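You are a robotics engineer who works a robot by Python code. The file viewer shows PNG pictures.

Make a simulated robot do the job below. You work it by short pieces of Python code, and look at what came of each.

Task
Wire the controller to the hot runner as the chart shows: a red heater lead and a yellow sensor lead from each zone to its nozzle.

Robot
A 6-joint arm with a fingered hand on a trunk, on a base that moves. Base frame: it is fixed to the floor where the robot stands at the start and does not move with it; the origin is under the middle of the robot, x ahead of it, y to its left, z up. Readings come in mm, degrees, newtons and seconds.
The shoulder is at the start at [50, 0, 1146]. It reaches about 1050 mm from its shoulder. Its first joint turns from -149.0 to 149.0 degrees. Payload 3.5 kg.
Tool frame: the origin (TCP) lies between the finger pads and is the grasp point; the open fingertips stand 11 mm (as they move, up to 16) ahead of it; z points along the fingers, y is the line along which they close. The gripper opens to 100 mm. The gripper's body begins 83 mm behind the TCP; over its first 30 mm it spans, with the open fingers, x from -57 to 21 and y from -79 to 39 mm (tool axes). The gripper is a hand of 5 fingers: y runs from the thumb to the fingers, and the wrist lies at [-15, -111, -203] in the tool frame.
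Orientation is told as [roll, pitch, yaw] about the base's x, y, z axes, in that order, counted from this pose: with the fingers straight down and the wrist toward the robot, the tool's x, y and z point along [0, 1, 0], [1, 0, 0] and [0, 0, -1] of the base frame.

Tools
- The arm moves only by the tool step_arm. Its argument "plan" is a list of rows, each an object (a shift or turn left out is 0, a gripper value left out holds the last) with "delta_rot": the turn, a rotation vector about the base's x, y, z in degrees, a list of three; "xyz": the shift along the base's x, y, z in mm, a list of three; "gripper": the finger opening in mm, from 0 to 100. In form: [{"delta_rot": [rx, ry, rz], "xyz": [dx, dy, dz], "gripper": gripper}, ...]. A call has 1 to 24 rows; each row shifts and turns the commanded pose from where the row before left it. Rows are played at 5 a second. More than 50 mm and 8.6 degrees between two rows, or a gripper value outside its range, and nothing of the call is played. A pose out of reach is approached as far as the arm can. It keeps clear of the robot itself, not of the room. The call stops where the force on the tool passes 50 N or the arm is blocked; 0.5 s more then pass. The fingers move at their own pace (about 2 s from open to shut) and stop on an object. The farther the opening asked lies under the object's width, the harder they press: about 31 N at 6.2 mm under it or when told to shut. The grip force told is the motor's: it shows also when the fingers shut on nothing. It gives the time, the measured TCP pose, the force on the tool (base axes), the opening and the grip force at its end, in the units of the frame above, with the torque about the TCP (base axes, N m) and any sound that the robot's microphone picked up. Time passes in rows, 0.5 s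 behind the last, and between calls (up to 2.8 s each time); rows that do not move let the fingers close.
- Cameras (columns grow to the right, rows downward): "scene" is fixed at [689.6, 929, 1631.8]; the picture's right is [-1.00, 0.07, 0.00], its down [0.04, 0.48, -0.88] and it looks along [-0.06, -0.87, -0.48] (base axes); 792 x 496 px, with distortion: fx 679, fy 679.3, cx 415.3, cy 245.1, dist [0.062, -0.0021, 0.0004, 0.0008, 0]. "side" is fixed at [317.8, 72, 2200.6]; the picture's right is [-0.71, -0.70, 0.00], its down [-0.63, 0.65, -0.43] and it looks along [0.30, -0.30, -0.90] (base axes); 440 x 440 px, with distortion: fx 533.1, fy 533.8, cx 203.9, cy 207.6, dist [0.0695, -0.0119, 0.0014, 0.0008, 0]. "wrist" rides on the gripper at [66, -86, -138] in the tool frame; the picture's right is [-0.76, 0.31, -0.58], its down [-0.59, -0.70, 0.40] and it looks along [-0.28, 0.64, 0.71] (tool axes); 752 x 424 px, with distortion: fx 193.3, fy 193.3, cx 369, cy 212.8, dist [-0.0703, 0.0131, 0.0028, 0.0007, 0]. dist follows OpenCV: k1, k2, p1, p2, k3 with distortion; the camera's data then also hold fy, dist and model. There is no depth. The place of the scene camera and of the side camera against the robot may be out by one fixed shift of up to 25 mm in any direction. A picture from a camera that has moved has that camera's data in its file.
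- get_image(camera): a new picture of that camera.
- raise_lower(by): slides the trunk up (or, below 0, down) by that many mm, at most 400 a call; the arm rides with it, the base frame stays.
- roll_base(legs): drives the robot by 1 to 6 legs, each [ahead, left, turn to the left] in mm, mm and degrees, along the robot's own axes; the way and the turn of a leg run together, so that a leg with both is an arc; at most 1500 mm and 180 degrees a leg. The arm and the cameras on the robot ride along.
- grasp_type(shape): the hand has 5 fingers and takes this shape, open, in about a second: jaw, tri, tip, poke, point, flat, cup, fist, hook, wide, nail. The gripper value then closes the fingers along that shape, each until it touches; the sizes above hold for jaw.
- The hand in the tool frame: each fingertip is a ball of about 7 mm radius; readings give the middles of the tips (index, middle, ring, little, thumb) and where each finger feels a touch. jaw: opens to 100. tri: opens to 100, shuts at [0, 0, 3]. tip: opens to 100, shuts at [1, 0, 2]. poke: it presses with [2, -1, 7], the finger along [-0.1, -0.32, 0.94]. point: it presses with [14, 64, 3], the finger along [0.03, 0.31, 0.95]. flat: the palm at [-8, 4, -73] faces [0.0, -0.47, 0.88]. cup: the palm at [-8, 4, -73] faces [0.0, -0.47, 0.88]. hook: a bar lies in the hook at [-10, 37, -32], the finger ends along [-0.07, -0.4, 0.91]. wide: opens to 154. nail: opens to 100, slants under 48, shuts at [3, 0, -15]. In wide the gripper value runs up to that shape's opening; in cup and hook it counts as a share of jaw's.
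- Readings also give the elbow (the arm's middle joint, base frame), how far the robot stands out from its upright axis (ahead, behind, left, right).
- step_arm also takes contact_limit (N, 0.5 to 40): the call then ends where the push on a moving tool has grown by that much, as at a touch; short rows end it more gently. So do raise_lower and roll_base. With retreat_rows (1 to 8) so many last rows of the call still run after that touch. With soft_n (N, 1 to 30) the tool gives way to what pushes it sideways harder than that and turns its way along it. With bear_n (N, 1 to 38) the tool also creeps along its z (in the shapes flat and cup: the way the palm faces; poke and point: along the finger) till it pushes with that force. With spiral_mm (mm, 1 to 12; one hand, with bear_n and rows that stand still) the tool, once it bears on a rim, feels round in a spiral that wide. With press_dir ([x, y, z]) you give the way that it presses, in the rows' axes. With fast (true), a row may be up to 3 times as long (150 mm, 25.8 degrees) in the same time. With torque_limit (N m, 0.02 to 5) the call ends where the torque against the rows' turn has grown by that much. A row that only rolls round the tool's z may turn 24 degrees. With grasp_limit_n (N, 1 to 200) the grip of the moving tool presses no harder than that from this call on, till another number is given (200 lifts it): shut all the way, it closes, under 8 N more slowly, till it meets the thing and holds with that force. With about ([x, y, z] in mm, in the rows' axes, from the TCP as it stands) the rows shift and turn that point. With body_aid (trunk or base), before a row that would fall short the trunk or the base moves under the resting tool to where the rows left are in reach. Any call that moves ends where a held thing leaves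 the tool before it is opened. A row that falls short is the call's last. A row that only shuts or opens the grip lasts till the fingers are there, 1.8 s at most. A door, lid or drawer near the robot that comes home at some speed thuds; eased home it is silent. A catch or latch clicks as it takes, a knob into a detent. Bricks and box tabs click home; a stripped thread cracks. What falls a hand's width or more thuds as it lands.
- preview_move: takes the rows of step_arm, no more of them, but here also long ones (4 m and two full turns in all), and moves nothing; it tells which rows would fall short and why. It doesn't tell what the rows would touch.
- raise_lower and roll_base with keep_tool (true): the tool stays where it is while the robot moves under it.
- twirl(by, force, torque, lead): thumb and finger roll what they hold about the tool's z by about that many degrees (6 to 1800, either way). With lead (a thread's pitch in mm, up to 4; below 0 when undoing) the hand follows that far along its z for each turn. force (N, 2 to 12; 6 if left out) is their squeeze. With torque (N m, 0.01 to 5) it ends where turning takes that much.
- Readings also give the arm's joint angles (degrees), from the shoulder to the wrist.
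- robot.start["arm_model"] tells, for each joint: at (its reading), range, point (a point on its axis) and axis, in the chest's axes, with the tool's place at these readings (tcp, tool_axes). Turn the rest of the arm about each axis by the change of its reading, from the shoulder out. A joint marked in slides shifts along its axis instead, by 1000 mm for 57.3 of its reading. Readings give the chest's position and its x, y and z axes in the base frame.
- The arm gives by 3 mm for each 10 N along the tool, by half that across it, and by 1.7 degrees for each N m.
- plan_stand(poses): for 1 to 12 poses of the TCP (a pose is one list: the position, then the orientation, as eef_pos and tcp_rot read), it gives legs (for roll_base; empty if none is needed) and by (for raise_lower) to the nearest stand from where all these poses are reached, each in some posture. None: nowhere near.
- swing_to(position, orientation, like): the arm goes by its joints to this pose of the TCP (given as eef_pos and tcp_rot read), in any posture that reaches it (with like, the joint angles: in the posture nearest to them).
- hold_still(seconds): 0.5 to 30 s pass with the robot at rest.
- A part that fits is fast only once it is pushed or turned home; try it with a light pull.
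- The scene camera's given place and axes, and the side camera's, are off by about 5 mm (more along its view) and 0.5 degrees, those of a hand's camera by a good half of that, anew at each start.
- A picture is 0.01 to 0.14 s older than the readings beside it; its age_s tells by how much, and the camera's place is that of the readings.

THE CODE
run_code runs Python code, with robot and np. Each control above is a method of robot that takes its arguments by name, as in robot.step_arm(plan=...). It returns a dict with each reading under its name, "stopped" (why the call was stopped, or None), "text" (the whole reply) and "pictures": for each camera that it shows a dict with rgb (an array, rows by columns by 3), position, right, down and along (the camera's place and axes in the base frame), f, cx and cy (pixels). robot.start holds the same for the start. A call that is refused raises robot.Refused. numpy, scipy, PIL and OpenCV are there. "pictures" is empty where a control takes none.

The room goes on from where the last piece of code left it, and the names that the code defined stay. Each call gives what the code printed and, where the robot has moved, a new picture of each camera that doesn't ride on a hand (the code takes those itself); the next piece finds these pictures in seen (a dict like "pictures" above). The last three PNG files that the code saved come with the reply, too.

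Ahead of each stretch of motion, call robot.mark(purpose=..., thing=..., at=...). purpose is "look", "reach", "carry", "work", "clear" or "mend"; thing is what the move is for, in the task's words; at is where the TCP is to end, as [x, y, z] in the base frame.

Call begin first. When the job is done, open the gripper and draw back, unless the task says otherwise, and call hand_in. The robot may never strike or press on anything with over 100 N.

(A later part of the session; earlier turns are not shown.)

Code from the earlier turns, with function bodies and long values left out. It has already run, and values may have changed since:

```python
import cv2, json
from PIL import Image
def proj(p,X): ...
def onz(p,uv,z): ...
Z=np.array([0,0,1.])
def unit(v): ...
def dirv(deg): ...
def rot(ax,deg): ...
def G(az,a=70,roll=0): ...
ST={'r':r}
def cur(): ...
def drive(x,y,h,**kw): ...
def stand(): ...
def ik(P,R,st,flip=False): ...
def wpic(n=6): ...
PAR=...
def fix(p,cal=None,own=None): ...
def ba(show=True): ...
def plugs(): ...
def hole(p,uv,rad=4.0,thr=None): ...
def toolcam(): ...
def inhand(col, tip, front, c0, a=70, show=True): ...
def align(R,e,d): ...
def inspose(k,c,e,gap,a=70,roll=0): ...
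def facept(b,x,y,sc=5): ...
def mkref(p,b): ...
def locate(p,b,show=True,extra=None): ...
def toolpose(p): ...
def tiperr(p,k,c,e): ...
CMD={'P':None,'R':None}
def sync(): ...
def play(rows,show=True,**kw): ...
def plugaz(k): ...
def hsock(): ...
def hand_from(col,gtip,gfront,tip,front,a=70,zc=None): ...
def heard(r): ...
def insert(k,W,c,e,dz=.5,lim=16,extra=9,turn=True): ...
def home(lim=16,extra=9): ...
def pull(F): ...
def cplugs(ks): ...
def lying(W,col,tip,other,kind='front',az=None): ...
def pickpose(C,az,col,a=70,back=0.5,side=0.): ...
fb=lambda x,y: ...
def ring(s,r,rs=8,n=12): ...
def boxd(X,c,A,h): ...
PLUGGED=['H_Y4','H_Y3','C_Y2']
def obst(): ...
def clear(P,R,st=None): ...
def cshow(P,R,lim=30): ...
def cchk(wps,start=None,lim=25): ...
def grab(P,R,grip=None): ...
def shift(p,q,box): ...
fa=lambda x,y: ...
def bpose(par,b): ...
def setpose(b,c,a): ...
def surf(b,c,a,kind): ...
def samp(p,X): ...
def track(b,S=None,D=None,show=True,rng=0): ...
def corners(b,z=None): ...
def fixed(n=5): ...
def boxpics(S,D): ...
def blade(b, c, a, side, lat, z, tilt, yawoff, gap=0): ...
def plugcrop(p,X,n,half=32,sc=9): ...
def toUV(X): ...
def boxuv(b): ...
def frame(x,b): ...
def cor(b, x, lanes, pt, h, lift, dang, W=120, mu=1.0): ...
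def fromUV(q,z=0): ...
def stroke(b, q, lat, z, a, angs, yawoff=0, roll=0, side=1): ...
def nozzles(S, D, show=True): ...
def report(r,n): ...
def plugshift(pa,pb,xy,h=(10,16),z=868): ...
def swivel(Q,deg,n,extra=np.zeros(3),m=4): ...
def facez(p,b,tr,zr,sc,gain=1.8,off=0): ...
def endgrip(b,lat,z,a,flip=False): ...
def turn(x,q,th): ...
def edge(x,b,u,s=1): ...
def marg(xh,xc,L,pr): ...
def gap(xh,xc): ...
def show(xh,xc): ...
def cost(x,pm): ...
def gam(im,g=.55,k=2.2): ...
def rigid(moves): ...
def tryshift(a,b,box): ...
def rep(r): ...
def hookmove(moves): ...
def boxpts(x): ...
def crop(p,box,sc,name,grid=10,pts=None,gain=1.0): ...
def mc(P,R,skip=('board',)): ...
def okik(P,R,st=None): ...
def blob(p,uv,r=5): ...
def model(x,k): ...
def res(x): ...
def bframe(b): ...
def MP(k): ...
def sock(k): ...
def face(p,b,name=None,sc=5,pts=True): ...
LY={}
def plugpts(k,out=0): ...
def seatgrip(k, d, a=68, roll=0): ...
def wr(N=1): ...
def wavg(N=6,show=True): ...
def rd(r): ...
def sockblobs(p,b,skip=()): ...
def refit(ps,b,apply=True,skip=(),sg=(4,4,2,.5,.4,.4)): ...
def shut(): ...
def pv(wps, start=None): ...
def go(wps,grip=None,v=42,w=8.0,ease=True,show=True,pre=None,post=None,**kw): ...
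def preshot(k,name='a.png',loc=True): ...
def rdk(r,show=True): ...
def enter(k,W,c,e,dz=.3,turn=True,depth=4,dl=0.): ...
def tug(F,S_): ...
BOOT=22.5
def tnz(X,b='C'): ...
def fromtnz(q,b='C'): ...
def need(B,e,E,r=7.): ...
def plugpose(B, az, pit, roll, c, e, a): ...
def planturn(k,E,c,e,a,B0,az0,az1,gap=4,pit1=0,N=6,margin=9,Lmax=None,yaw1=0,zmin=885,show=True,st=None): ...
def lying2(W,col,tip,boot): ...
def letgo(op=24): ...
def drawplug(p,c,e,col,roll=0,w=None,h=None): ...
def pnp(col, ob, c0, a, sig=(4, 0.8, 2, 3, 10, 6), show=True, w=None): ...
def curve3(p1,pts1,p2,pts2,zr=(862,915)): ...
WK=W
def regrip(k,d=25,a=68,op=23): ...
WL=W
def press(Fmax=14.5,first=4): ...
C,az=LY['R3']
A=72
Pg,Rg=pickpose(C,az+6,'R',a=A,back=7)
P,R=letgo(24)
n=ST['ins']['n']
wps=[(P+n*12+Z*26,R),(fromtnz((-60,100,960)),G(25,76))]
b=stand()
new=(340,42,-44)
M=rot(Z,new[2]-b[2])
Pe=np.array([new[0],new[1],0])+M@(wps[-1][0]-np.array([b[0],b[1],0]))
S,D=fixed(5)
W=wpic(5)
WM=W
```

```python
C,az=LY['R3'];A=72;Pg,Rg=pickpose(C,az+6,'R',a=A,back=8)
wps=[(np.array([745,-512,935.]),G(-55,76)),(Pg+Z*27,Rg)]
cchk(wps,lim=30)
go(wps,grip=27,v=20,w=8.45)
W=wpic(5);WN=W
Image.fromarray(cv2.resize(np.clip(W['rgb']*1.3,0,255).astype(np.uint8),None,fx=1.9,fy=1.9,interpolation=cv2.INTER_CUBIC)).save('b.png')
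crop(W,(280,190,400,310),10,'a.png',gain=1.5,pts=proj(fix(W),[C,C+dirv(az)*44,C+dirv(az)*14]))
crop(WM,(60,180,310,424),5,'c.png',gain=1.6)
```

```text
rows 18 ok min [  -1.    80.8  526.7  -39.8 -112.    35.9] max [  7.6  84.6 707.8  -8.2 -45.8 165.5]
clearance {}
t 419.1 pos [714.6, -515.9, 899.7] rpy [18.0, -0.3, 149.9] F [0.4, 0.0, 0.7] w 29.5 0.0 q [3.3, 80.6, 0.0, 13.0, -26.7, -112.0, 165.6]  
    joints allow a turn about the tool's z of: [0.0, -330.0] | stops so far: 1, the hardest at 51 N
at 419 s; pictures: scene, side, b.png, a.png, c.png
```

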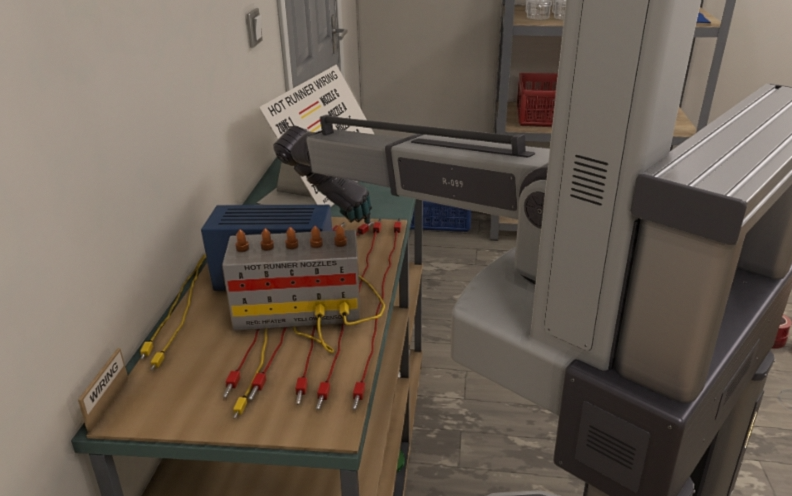

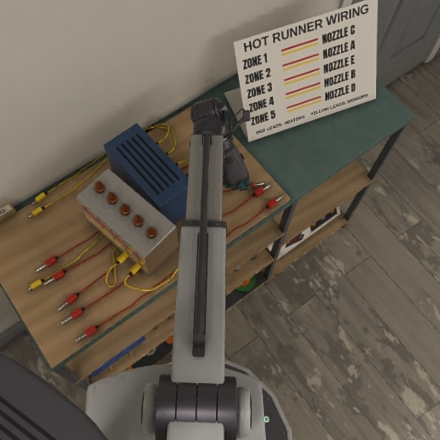

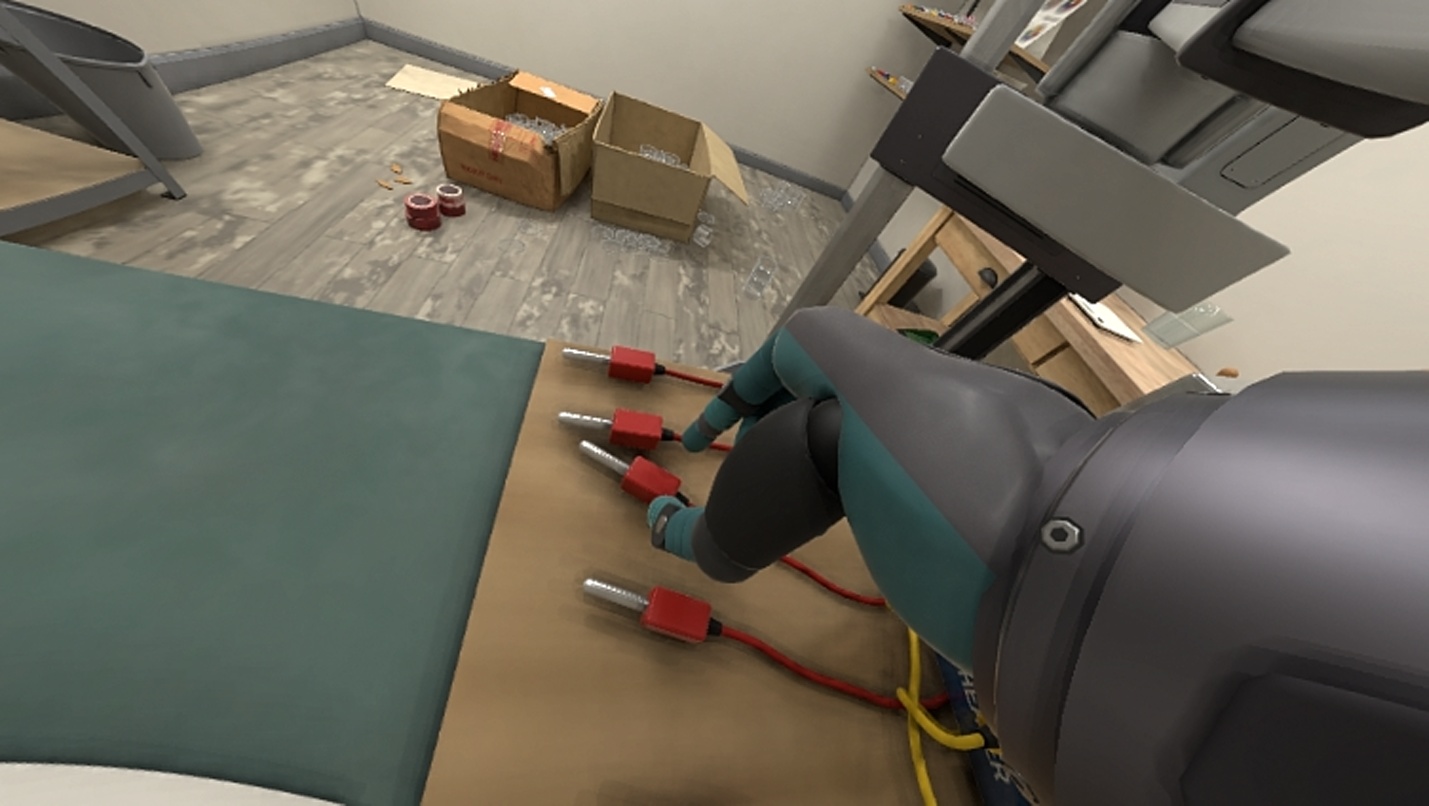

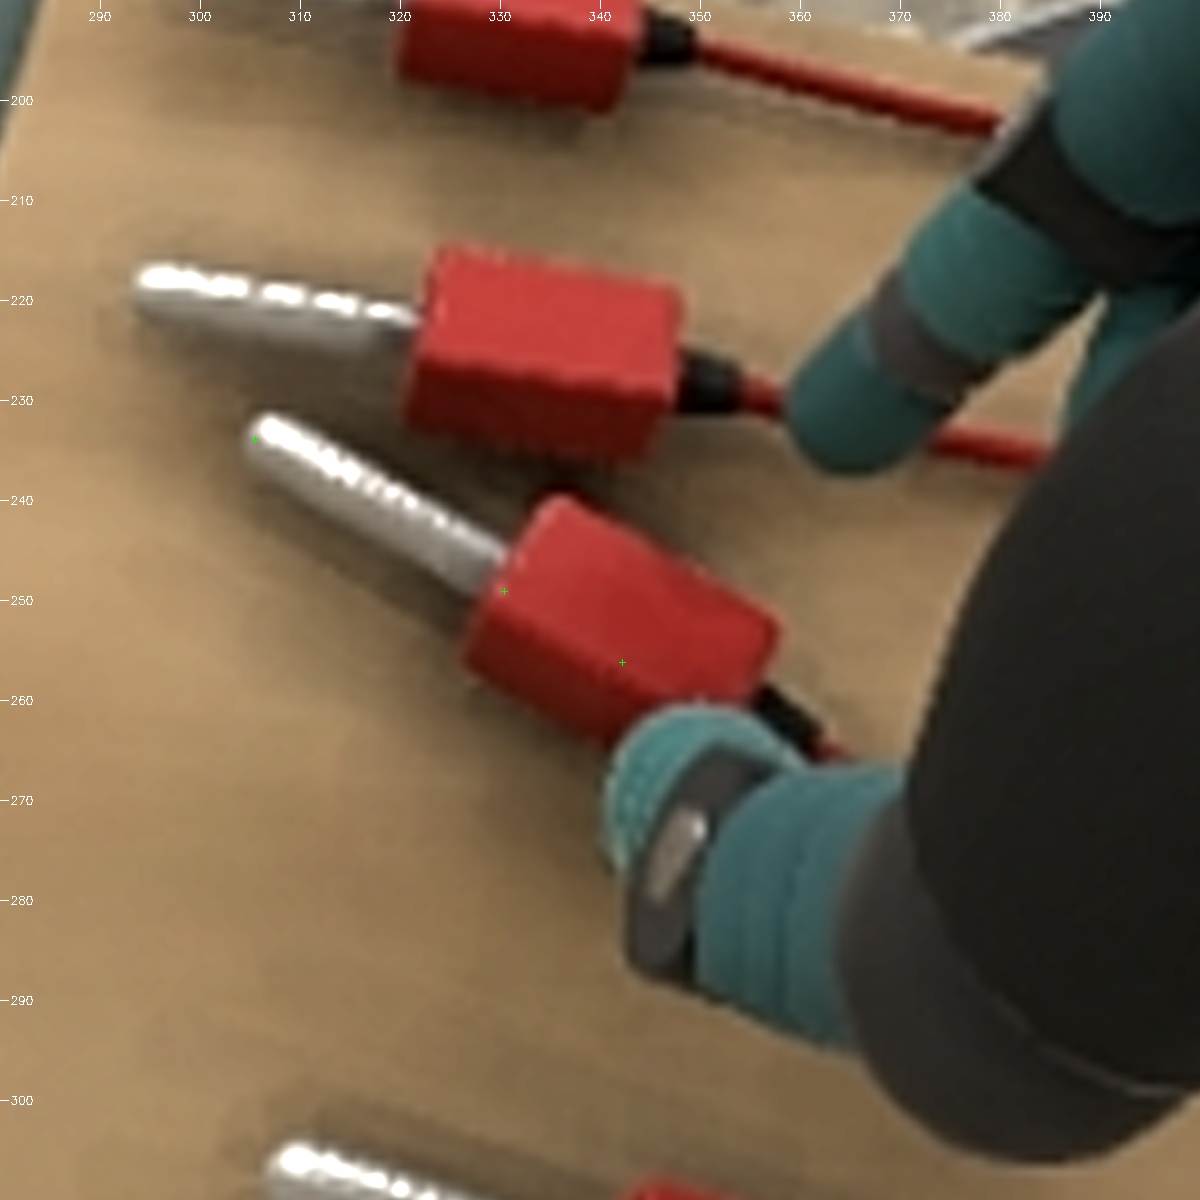

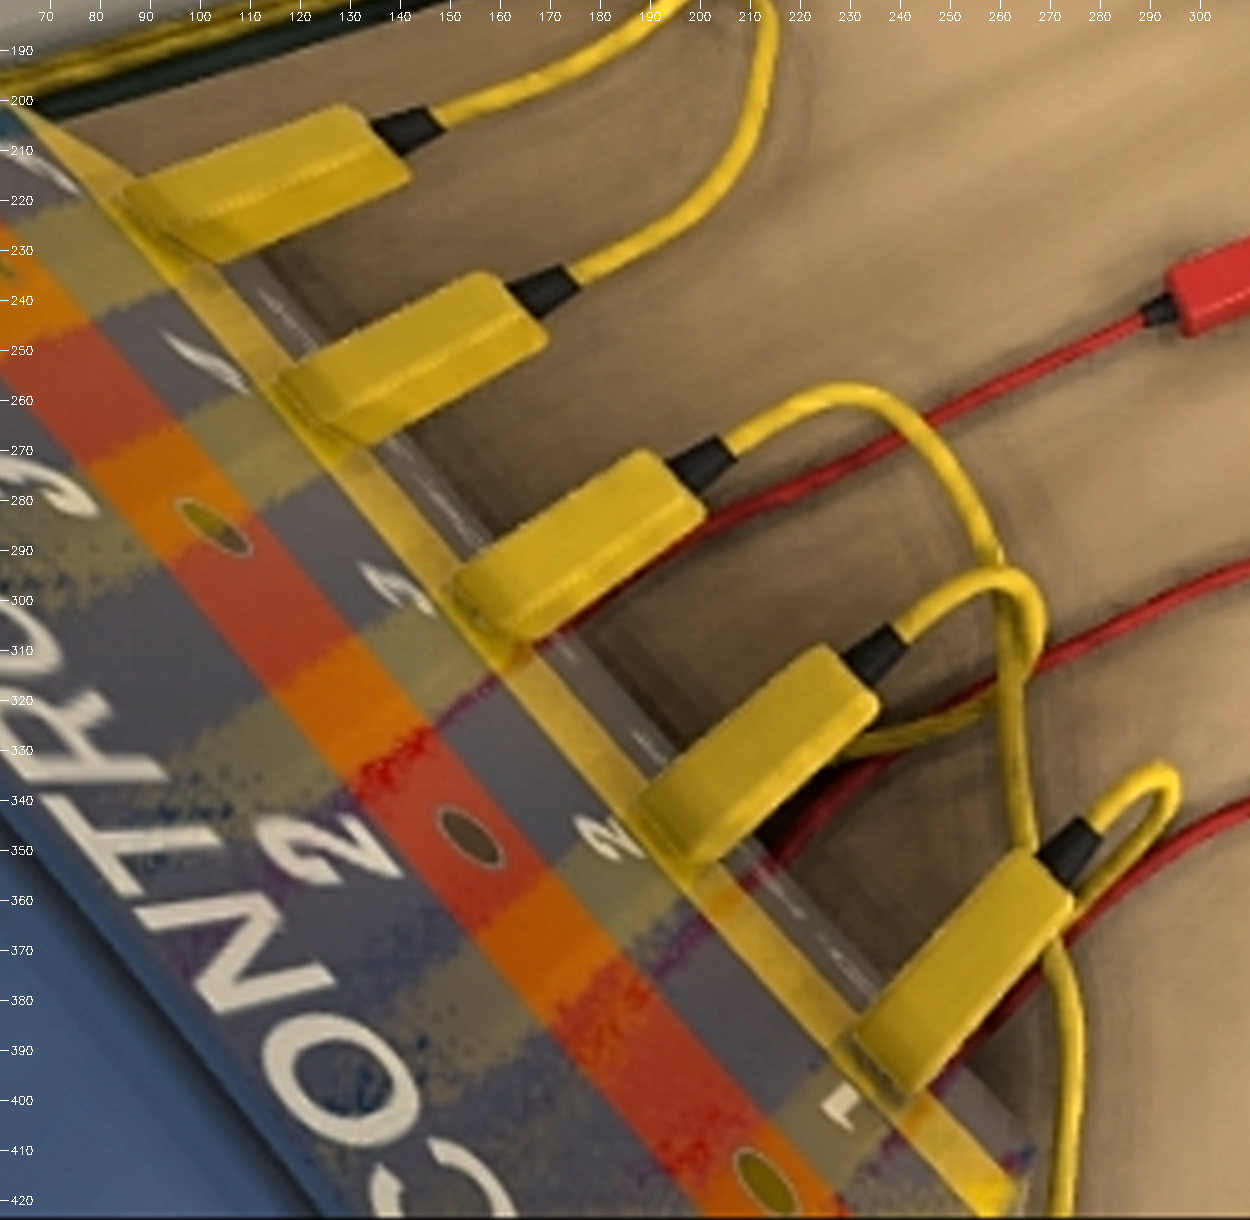

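```python
C,az=lying(WN,'R',(305,233.3),(330.3,248),'front');print(lying(WN,'R',(293.5,219),(322,223.5),'front'))
Pg,Rg=pickpose(C,-122,'R',a=A,back=7,side=0.5);Pg[2]=872.2
go([(Pg+Z*12,Rg),(Pg,Rg)],v=10)
W=shut()
crop(W,(285,190,390,275),11,'a.png',gain=1.5)
```

```text
plug [ 705.6 -527.7  868.5] az -124.9 len 30.2
plug [ 670.9 -532.2  868.5] az -100.1 len 30.0
(array([ 670.9, -532.2,  868.5]), -100.07334627988229)
t 420.3 pos [710.2, -519.2, 871.6] rpy [17.9, 0.1, 148.1] F [-0.1, -0.5, 0.6] w 29.5 0.1 q [4.0, 78.4, 0.0, 13.5, -25.4, -110.2, 167.9]  
    touch: [-, -, -, -, [-6.1, -22.0, 10.7]] | joints allow a turn about the tool's z of: [0.0, -330.0] | stops so far: 1, the hardest at 51 N
t 421.7 pos [709.9, -521.3, 872.2] rpy [17.9, 0.2, 148.1] F [0.6, -0.5, 1.4] w 14.3 0.1 q [3.9, 78.5, 0.0, 13.5, -25.4, -110.2, 167.9]  
    mean force: [0.28, -0.06, 0.58] | touch: [-, -, -, -, [-5.1, -10.1, 11.0]] | joints allow a turn about the tool's z of: [0.0, -330.0] | stops so far: 1, the hardest at 51 N
t 422.5 pos [709.6, -521.3, 871.8] rpy [17.9, 0.2, 148.1] F [0.2, -0.5, 0.2] w 9.7 14.1 q [4.0, 78.4, 0.0, 13.5, -25.4, -110.2, 167.9]  
    mean force: [0.26, -0.29, 1.08] | touch: [[-0.3, 12.8, 3.2], -, -, -, [0.9, -2.8, 2.7]] | joints allow a turn about the tool's z of: [0.0, -330.0] | stops so far: 1, the hardest at 51 N
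[[0.4, 17.2, 3.0], [-8.6, -12.4, -35.5], [-22.9, -17.2, -45.5], [-32.3, -17.4, -53.6], [1.2, -9.0, 2.7]]
at 422 s; pictures: scene, side, a.png
```

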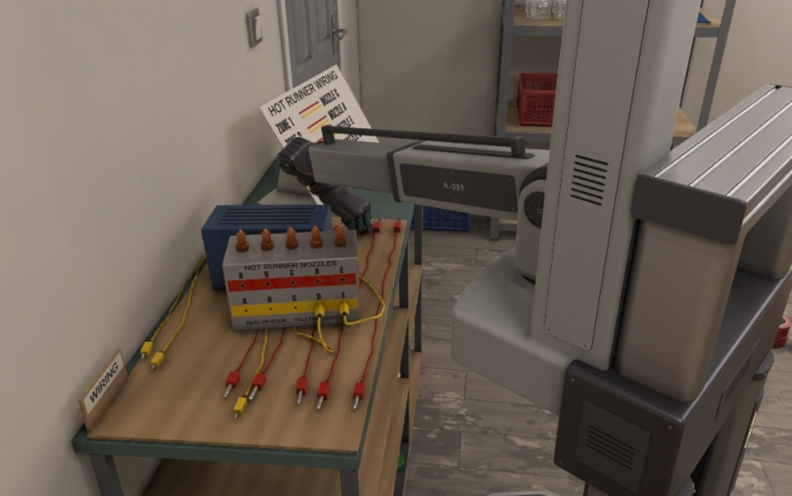

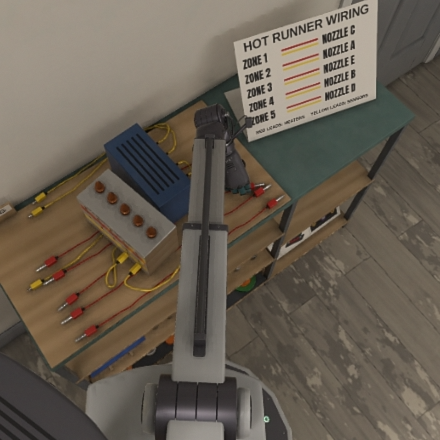

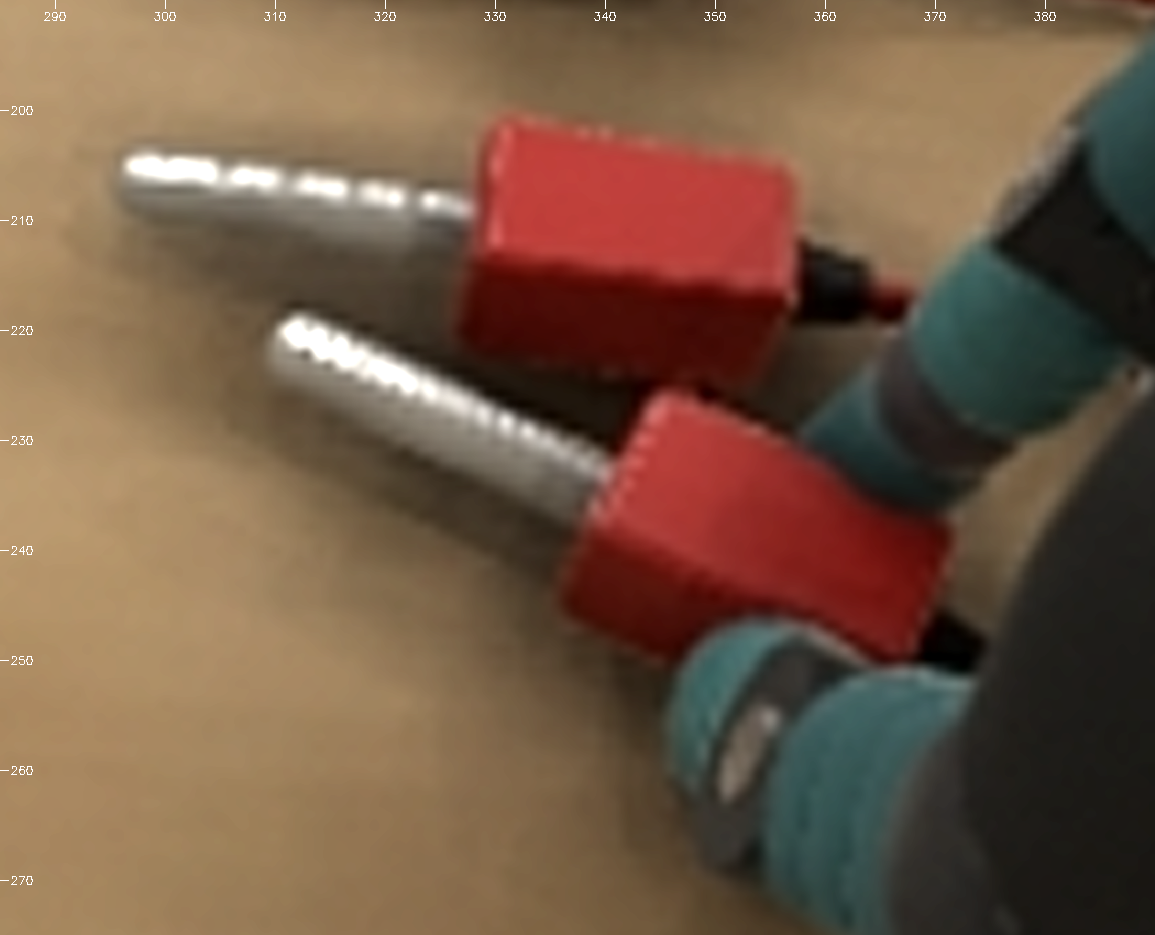

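```python
GT,GF=(309.8,220.8),(340.0,235.0);k='C_R2'
HC,HE=hand_from('R',GT,GF,GT,GF,A)
def boot(c=None,e=None):
    P,R=cur();c=HC if c is None else c;e=HE if e is None else e;return P+R@(c-e*BOOT)
print(tnz(boot()))
robot.mark(purpose='carry',thing='red heater plug to zone 3',at=seatgrip(k,50)[0].tolist())
R_=CMD['R'].copy();off=CMD['P']-boot()
wps=[(fromtnz((-160,130,886))+off,R_),(fromtnz((-182,118,893))+off,R_),(fromtnz((-201,101,893))+off,R_)]
cchk(wps,lim=30)
r=go(wps,v=12)
d=unit(fromtnz((-1,1,0))-fromtnz((0,0,0)));P0=cur()[0]
r=play([{'xyz':(d*4).tolist()}]*8,contact_limit=3.5);print('drawn',(cur()[0]-P0)@d,tnz(boot()))
S,D=fixed(5);crop(D,(140,130,300,290),8,'b.png',gain=1.5);W=wpic(4);crop(W,(285,190,390,275),11,'a.png',gain=1.5);crop(S,(280,190,430,340),8,'c.png',gain=1.5)
```

```text
c0 [5.5 4.8 5.1] len 30.0 finger mid y 4.1
fwd,lat,up,yaw,pitch [-0.1 -0.  -0.  -0.6 -0.1] res [ 0. -0. -0.  0.] c [5.6 4.5 4.7] tip [47.4  4.  18.3]
[-160.6  136.1  869.1]
rows 2 ok min [   3.7   78.4  656.1  -25.6 -111.7  167.3] max [   4.    80.   713.1  -25.3 -110.3  167.9]
clearance {'board': (16, 'thumb', 0)}
t 424.3 pos [675.0, -480.1, 894.6] rpy [18.0, 0.4, 148.1] F [0.2, 0.2, 0.1] w 8.8 14.4 q [4.0, 79.5, 0.0, 10.2, -25.6, -111.1, 167.4]  
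    touch: [[1.1, 11.9, 4.2], -, -, -, [1.0, -3.6, 3.3]] | joints allow a turn about the tool's z of: [0.0, -110.0] | stops so far: 1, the hardest at 51 N
t 425.7 pos [667.7, -486.3, 894.4] rpy [18.0, 0.2, 148.1] F [2.4, 2.6, -1.3] w 12.0 20.3 q [4.8, 79.5, 0.0, 10.2, -25.9, -110.8, 166.6] STOP: stopped in row 4: the force on the tool changed by as much as was asked; the commanded pose now lies on the row's line, as far along as the tool got
    touch: [[0.8, 13.7, 2.9], -, -, -, [0.8, -2.1, 3.3]] | joints allow a turn about the tool's z of: [0.0, -110.0] | stops so far: 1, the hardest at 51 N | stopped in row 4: the force on the tool changed by as much as was asked; the commanded pose now lies on the row's line, as far along as the tool got
drawn 9.576657778108453 [-205.7  105.2  891.7]
at 426 s; pictures: scene, side, b.png, a.png, c.png
```

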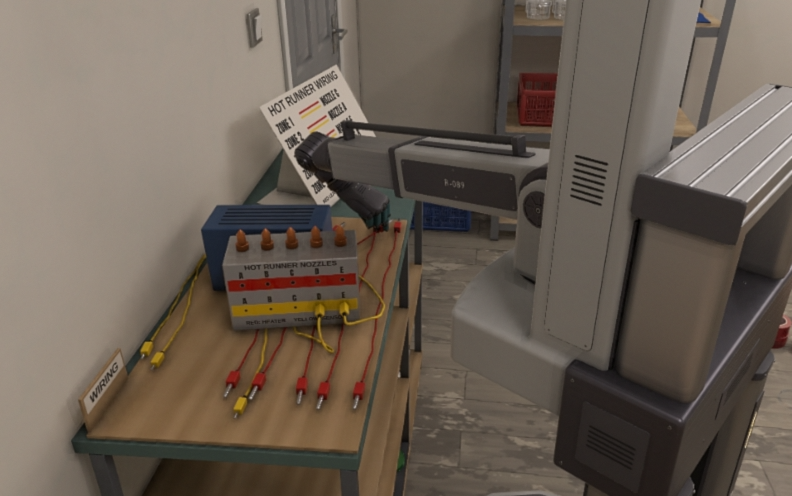

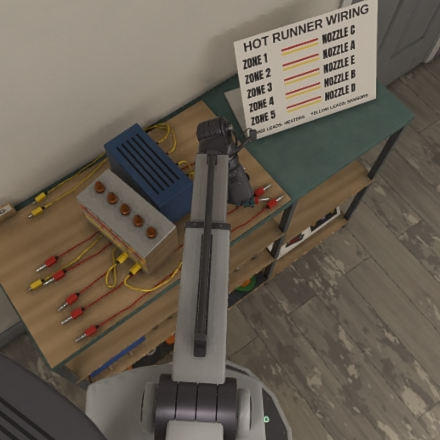

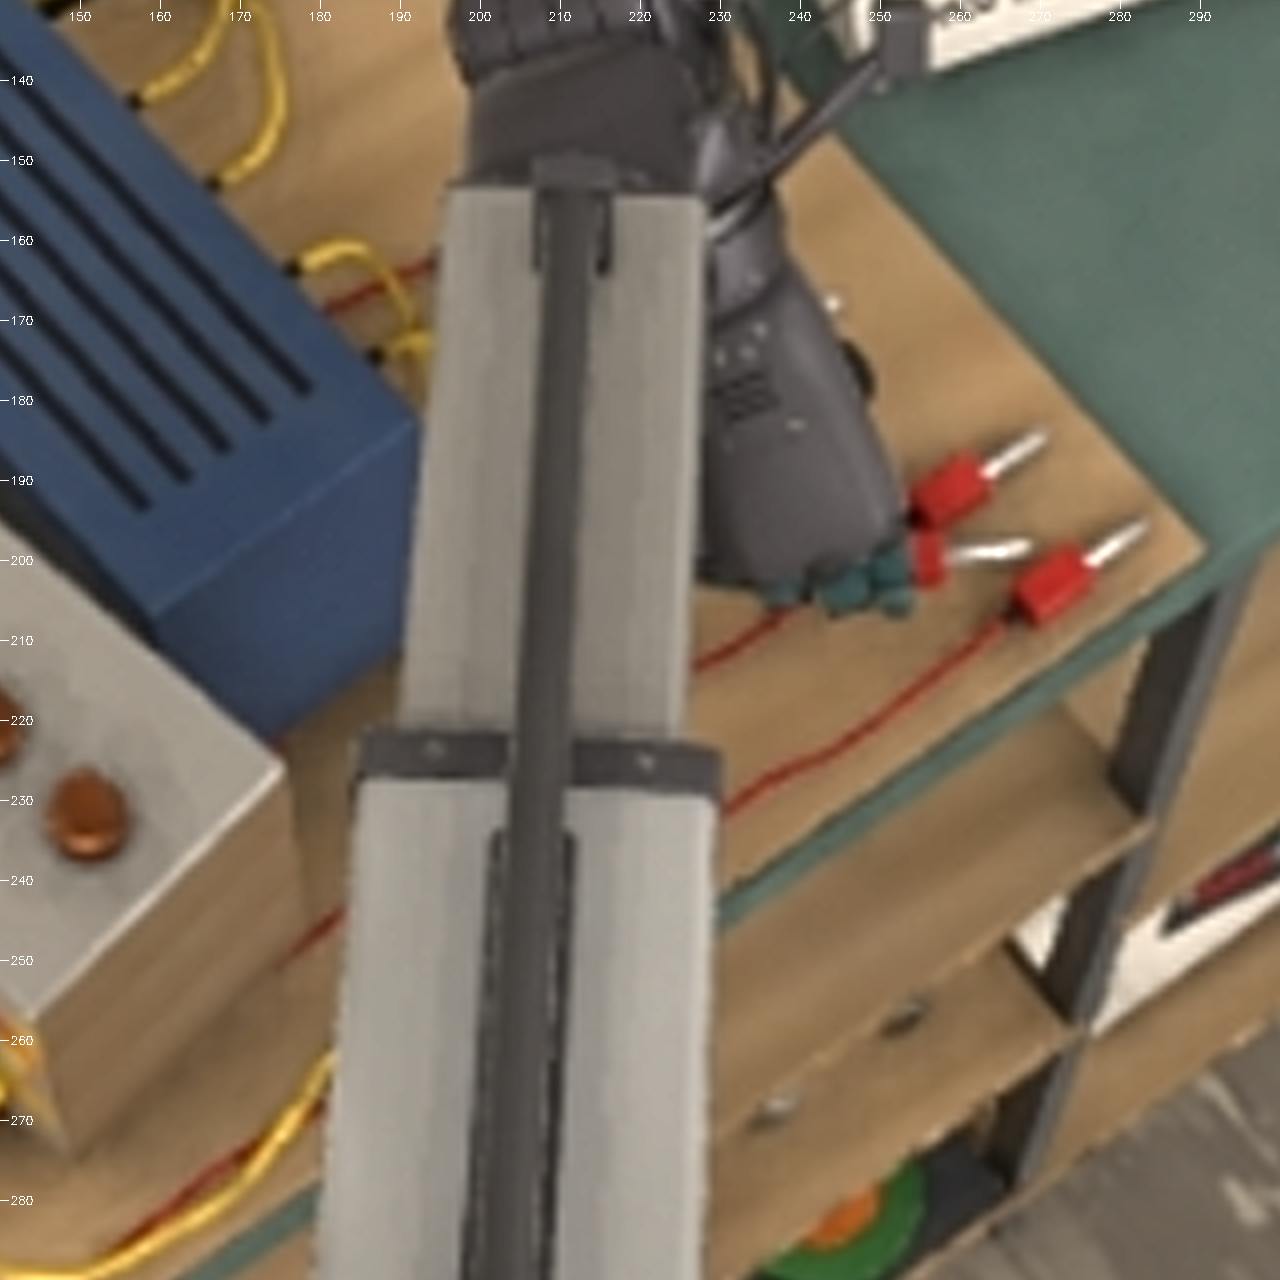

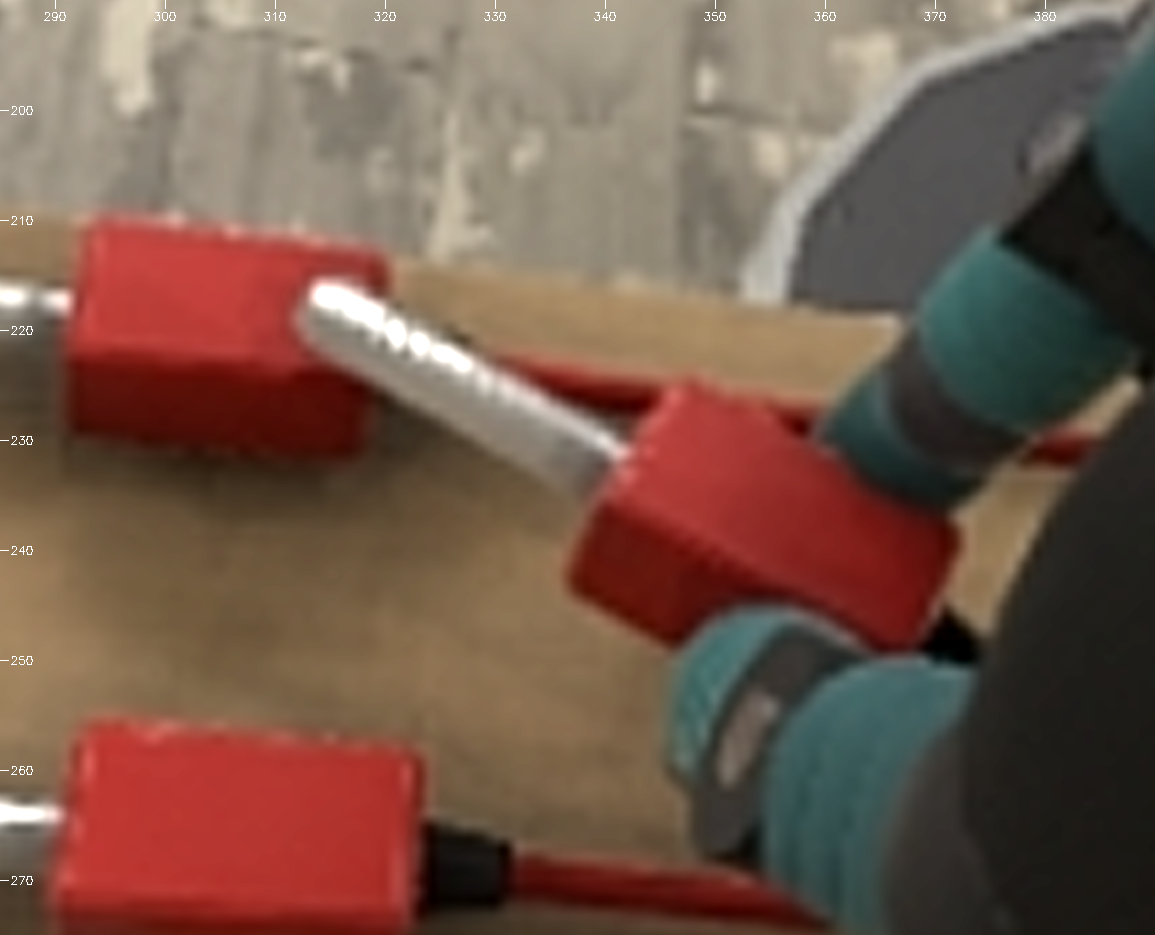

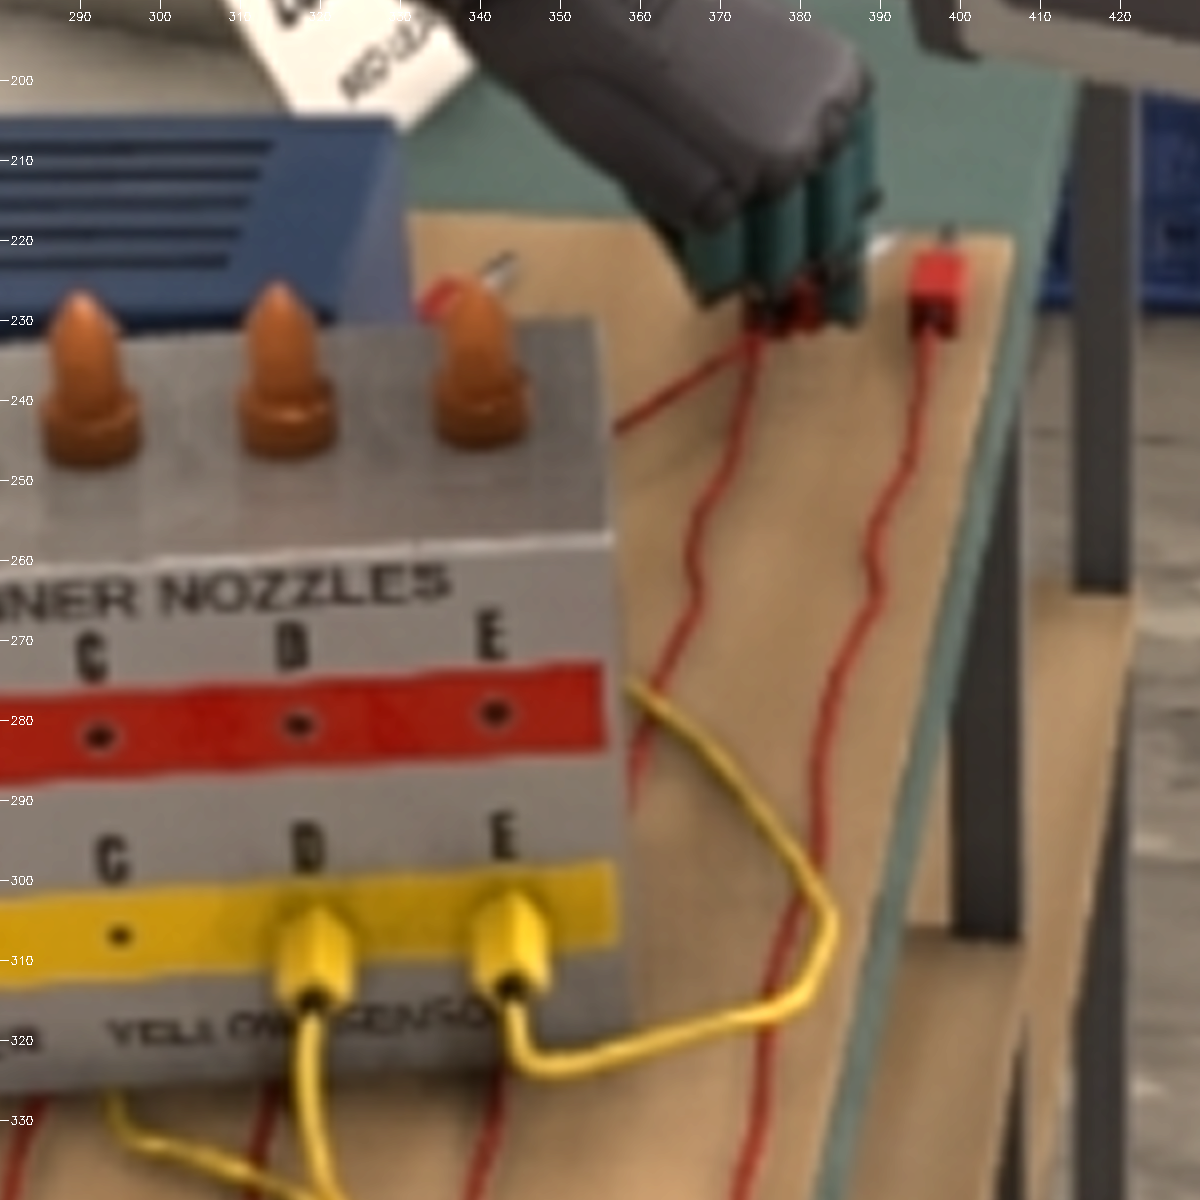

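```python
B=boot();q=fix(S);pts=[]
for E in ((-100,0),(-110,0),(-118,0),(-120,-40),(-120,-70)):
    E3=fromtnz((E[0],E[1],863));uv=proj(q,[B+(E3-B)*s for s in (0,.3,.6,1)]);print(E,uv.round(1).tolist());pts+=list(uv)
crop(S,(335,215,400,270),18,'a.png',gain=1.5,grid=5,pts=pts)
W=wpic(5);Image.fromarray(cv2.resize(np.clip(W['rgb']*1.5,0,255).astype(np.uint8),None,fx=1.9,fy=1.9,interpolation=cv2.INTER_CUBIC)).save('b.png')
crop(WK,(225,200,345,290),11,'c.png',gain=2.2)
```

```text
(-100, 0) [[376.9, 230.2], [362.1, 240.0], [346.8, 250.0], [325.7, 263.8]]
(-110, 0) [[376.9, 230.2], [363.4, 240.0], [349.5, 250.0], [330.2, 263.8]]
(-118, 0) [[376.9, 230.2], [364.5, 240.0], [351.6, 250.0], [333.9, 263.9]]
(-120, -40) [[376.9, 230.2], [364.2, 242.6], [351.0, 255.4], [332.3, 273.5]]
(-120, -70) [[376.9, 230.2], [363.9, 244.5], [350.1, 259.6], [330.4, 281.0]]
at 426 s; pictures: a.png, b.png, c.png
```

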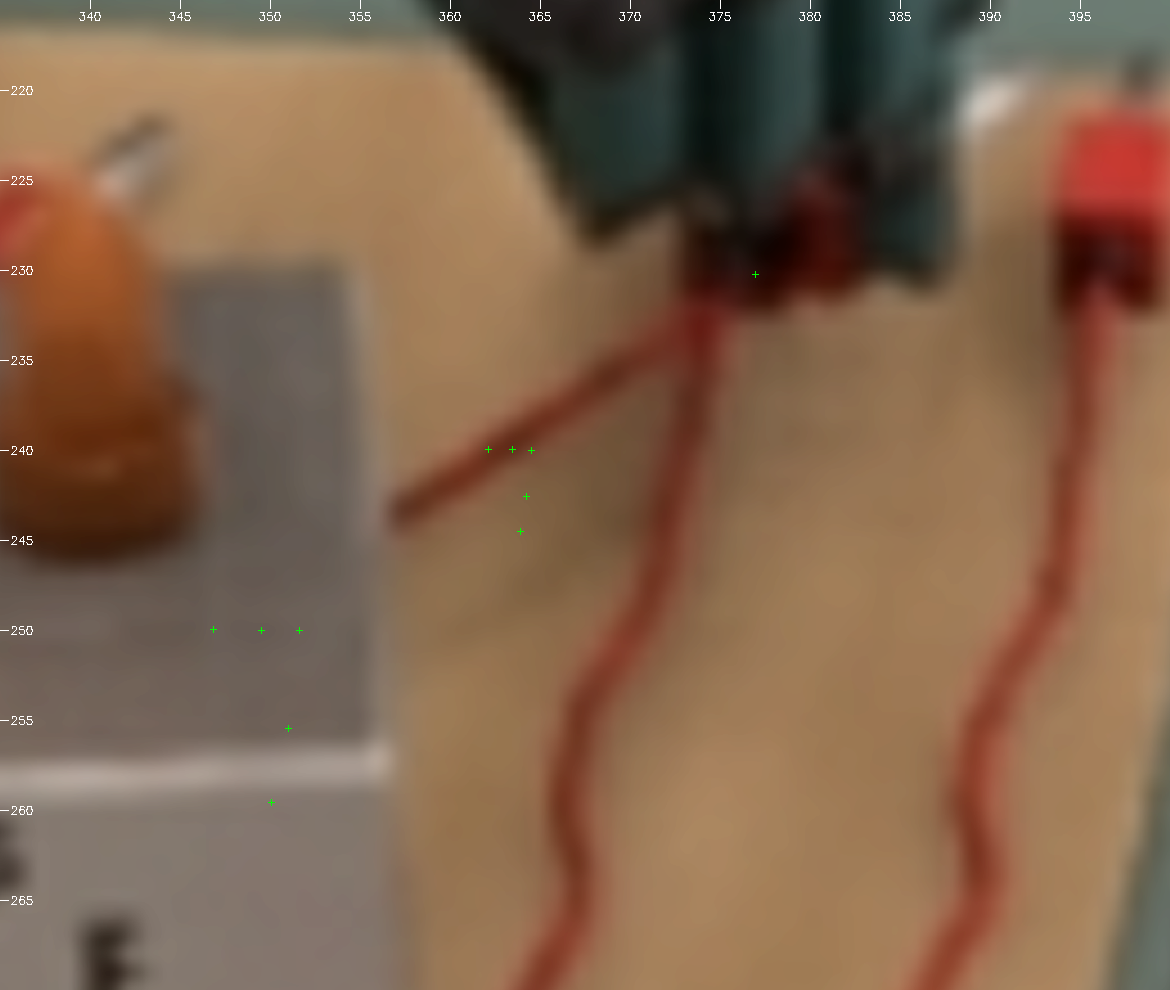

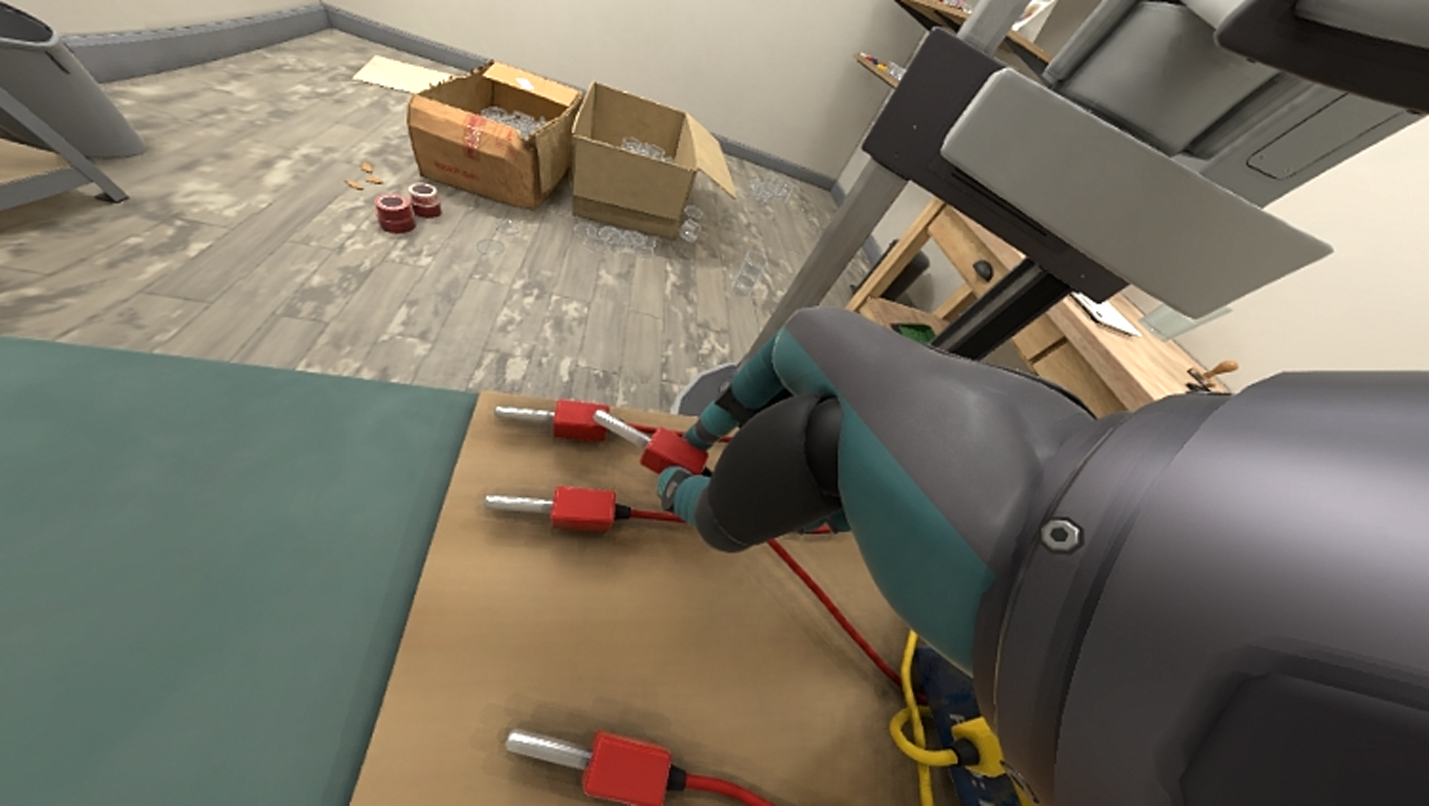

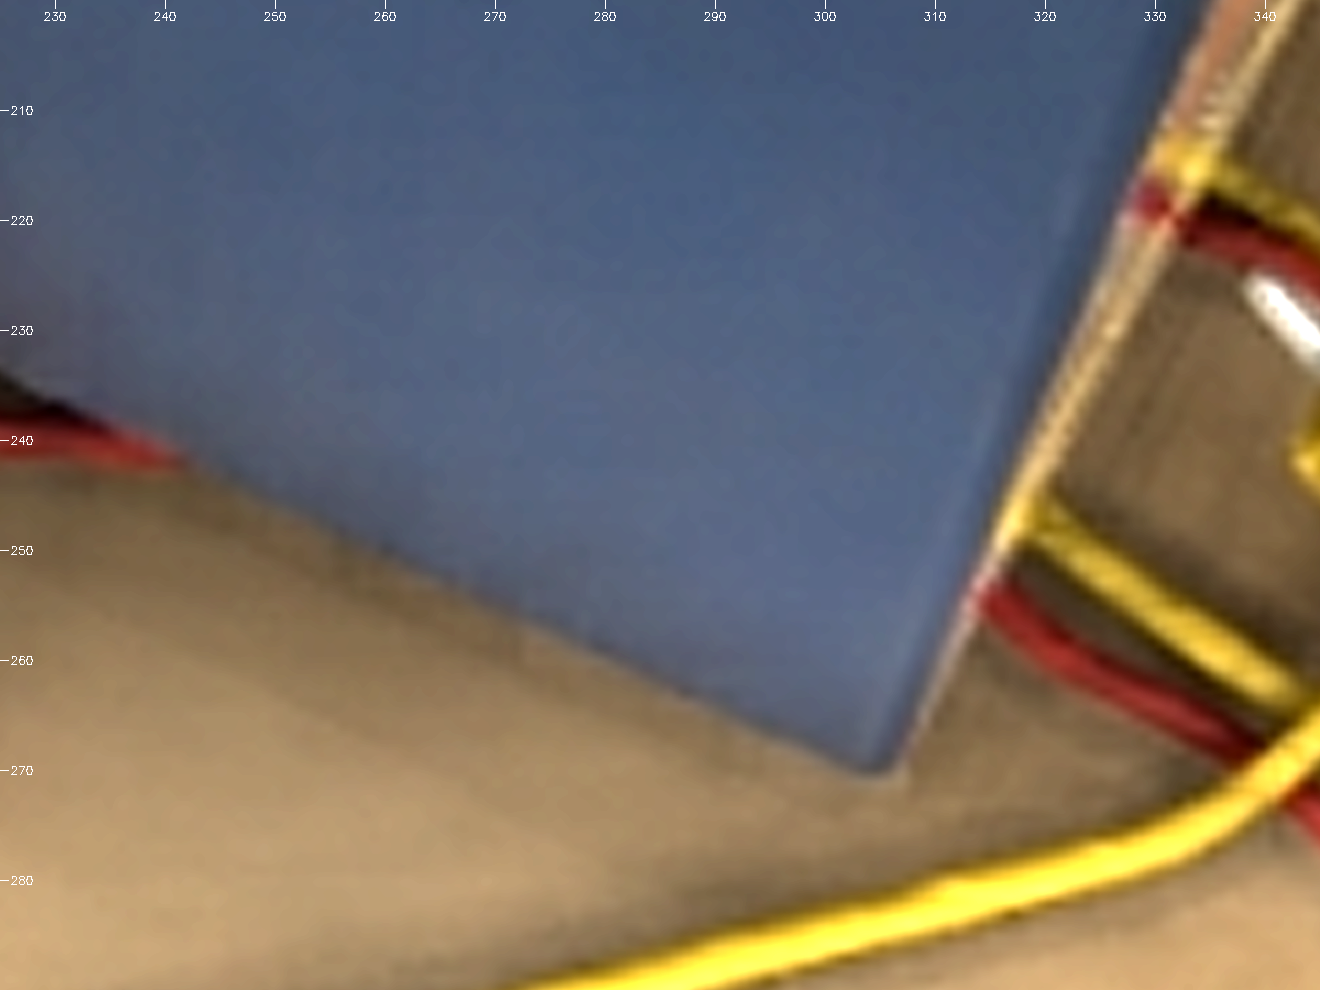

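```python
import inspect
S,D=fixed();W=wpic()
Image.fromarray(crop(S,(200,180,500,380),4.4,None,grid=20)).save('a.png')
Image.fromarray(crop(D,(130,100,400,370),4.2,None,grid=20)).save('b.png')
Image.fromarray(crop(W,(100,0,752,424),2.2,None,grid=50,gain=1.4)).save('c.png')
print(cur()[0],ST['r']['force'])
print(PAR)
```

```text
[ 667.7 -486.3  894.4] [2.4, 2.6, -1.3]
{'zb': np.float64(859.8063748477286), 'hY': np.float64(7.669463769746399), 'hR': np.float64(8.665459730175373), 'Hx': np.float64(830.8723947860577), 'Hy': np.float64(-147.72079368775138), 'Ha': np.float64(92.50201553282248), 'Hw': np.float64(236.78067314842716), 'Hd': np.float64(108.38652921295095), 'Ht': np.float64(1007.5128101892443), 'Hb': np.float64(865.1997251292111), 'Hs': np.float64(45.25372351995319), 'HzR': np.float64(962.8174401329969), 'HzY': np.float64(907.5558577723386), 'Cx': np.float64(886.7480028361042), 'Cy': np.float64(-385.2364064936653), 'Ca': np.float64(-95.4525005480537), 'Cw': np.float64(237.95097180681697), 'Cd': np.float64(108.47627681326809), 'Ct': np.float64(1007.74016935521), 'Cb': np.float64(865.2906824873891), 'Cs': np.float64(45.242864972911086), 'CzR': np.float64(963.110862964312), 'CzY': np.float64(907.5620776368296), 'Ck': np.float64(-1.4100475546230735), 'Cp': np.float64(0.5222951860075581), 'Hk': 0.0, 'Hp': 0.0}
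at 426 s; pictures: a.png, b.png, c.png
```

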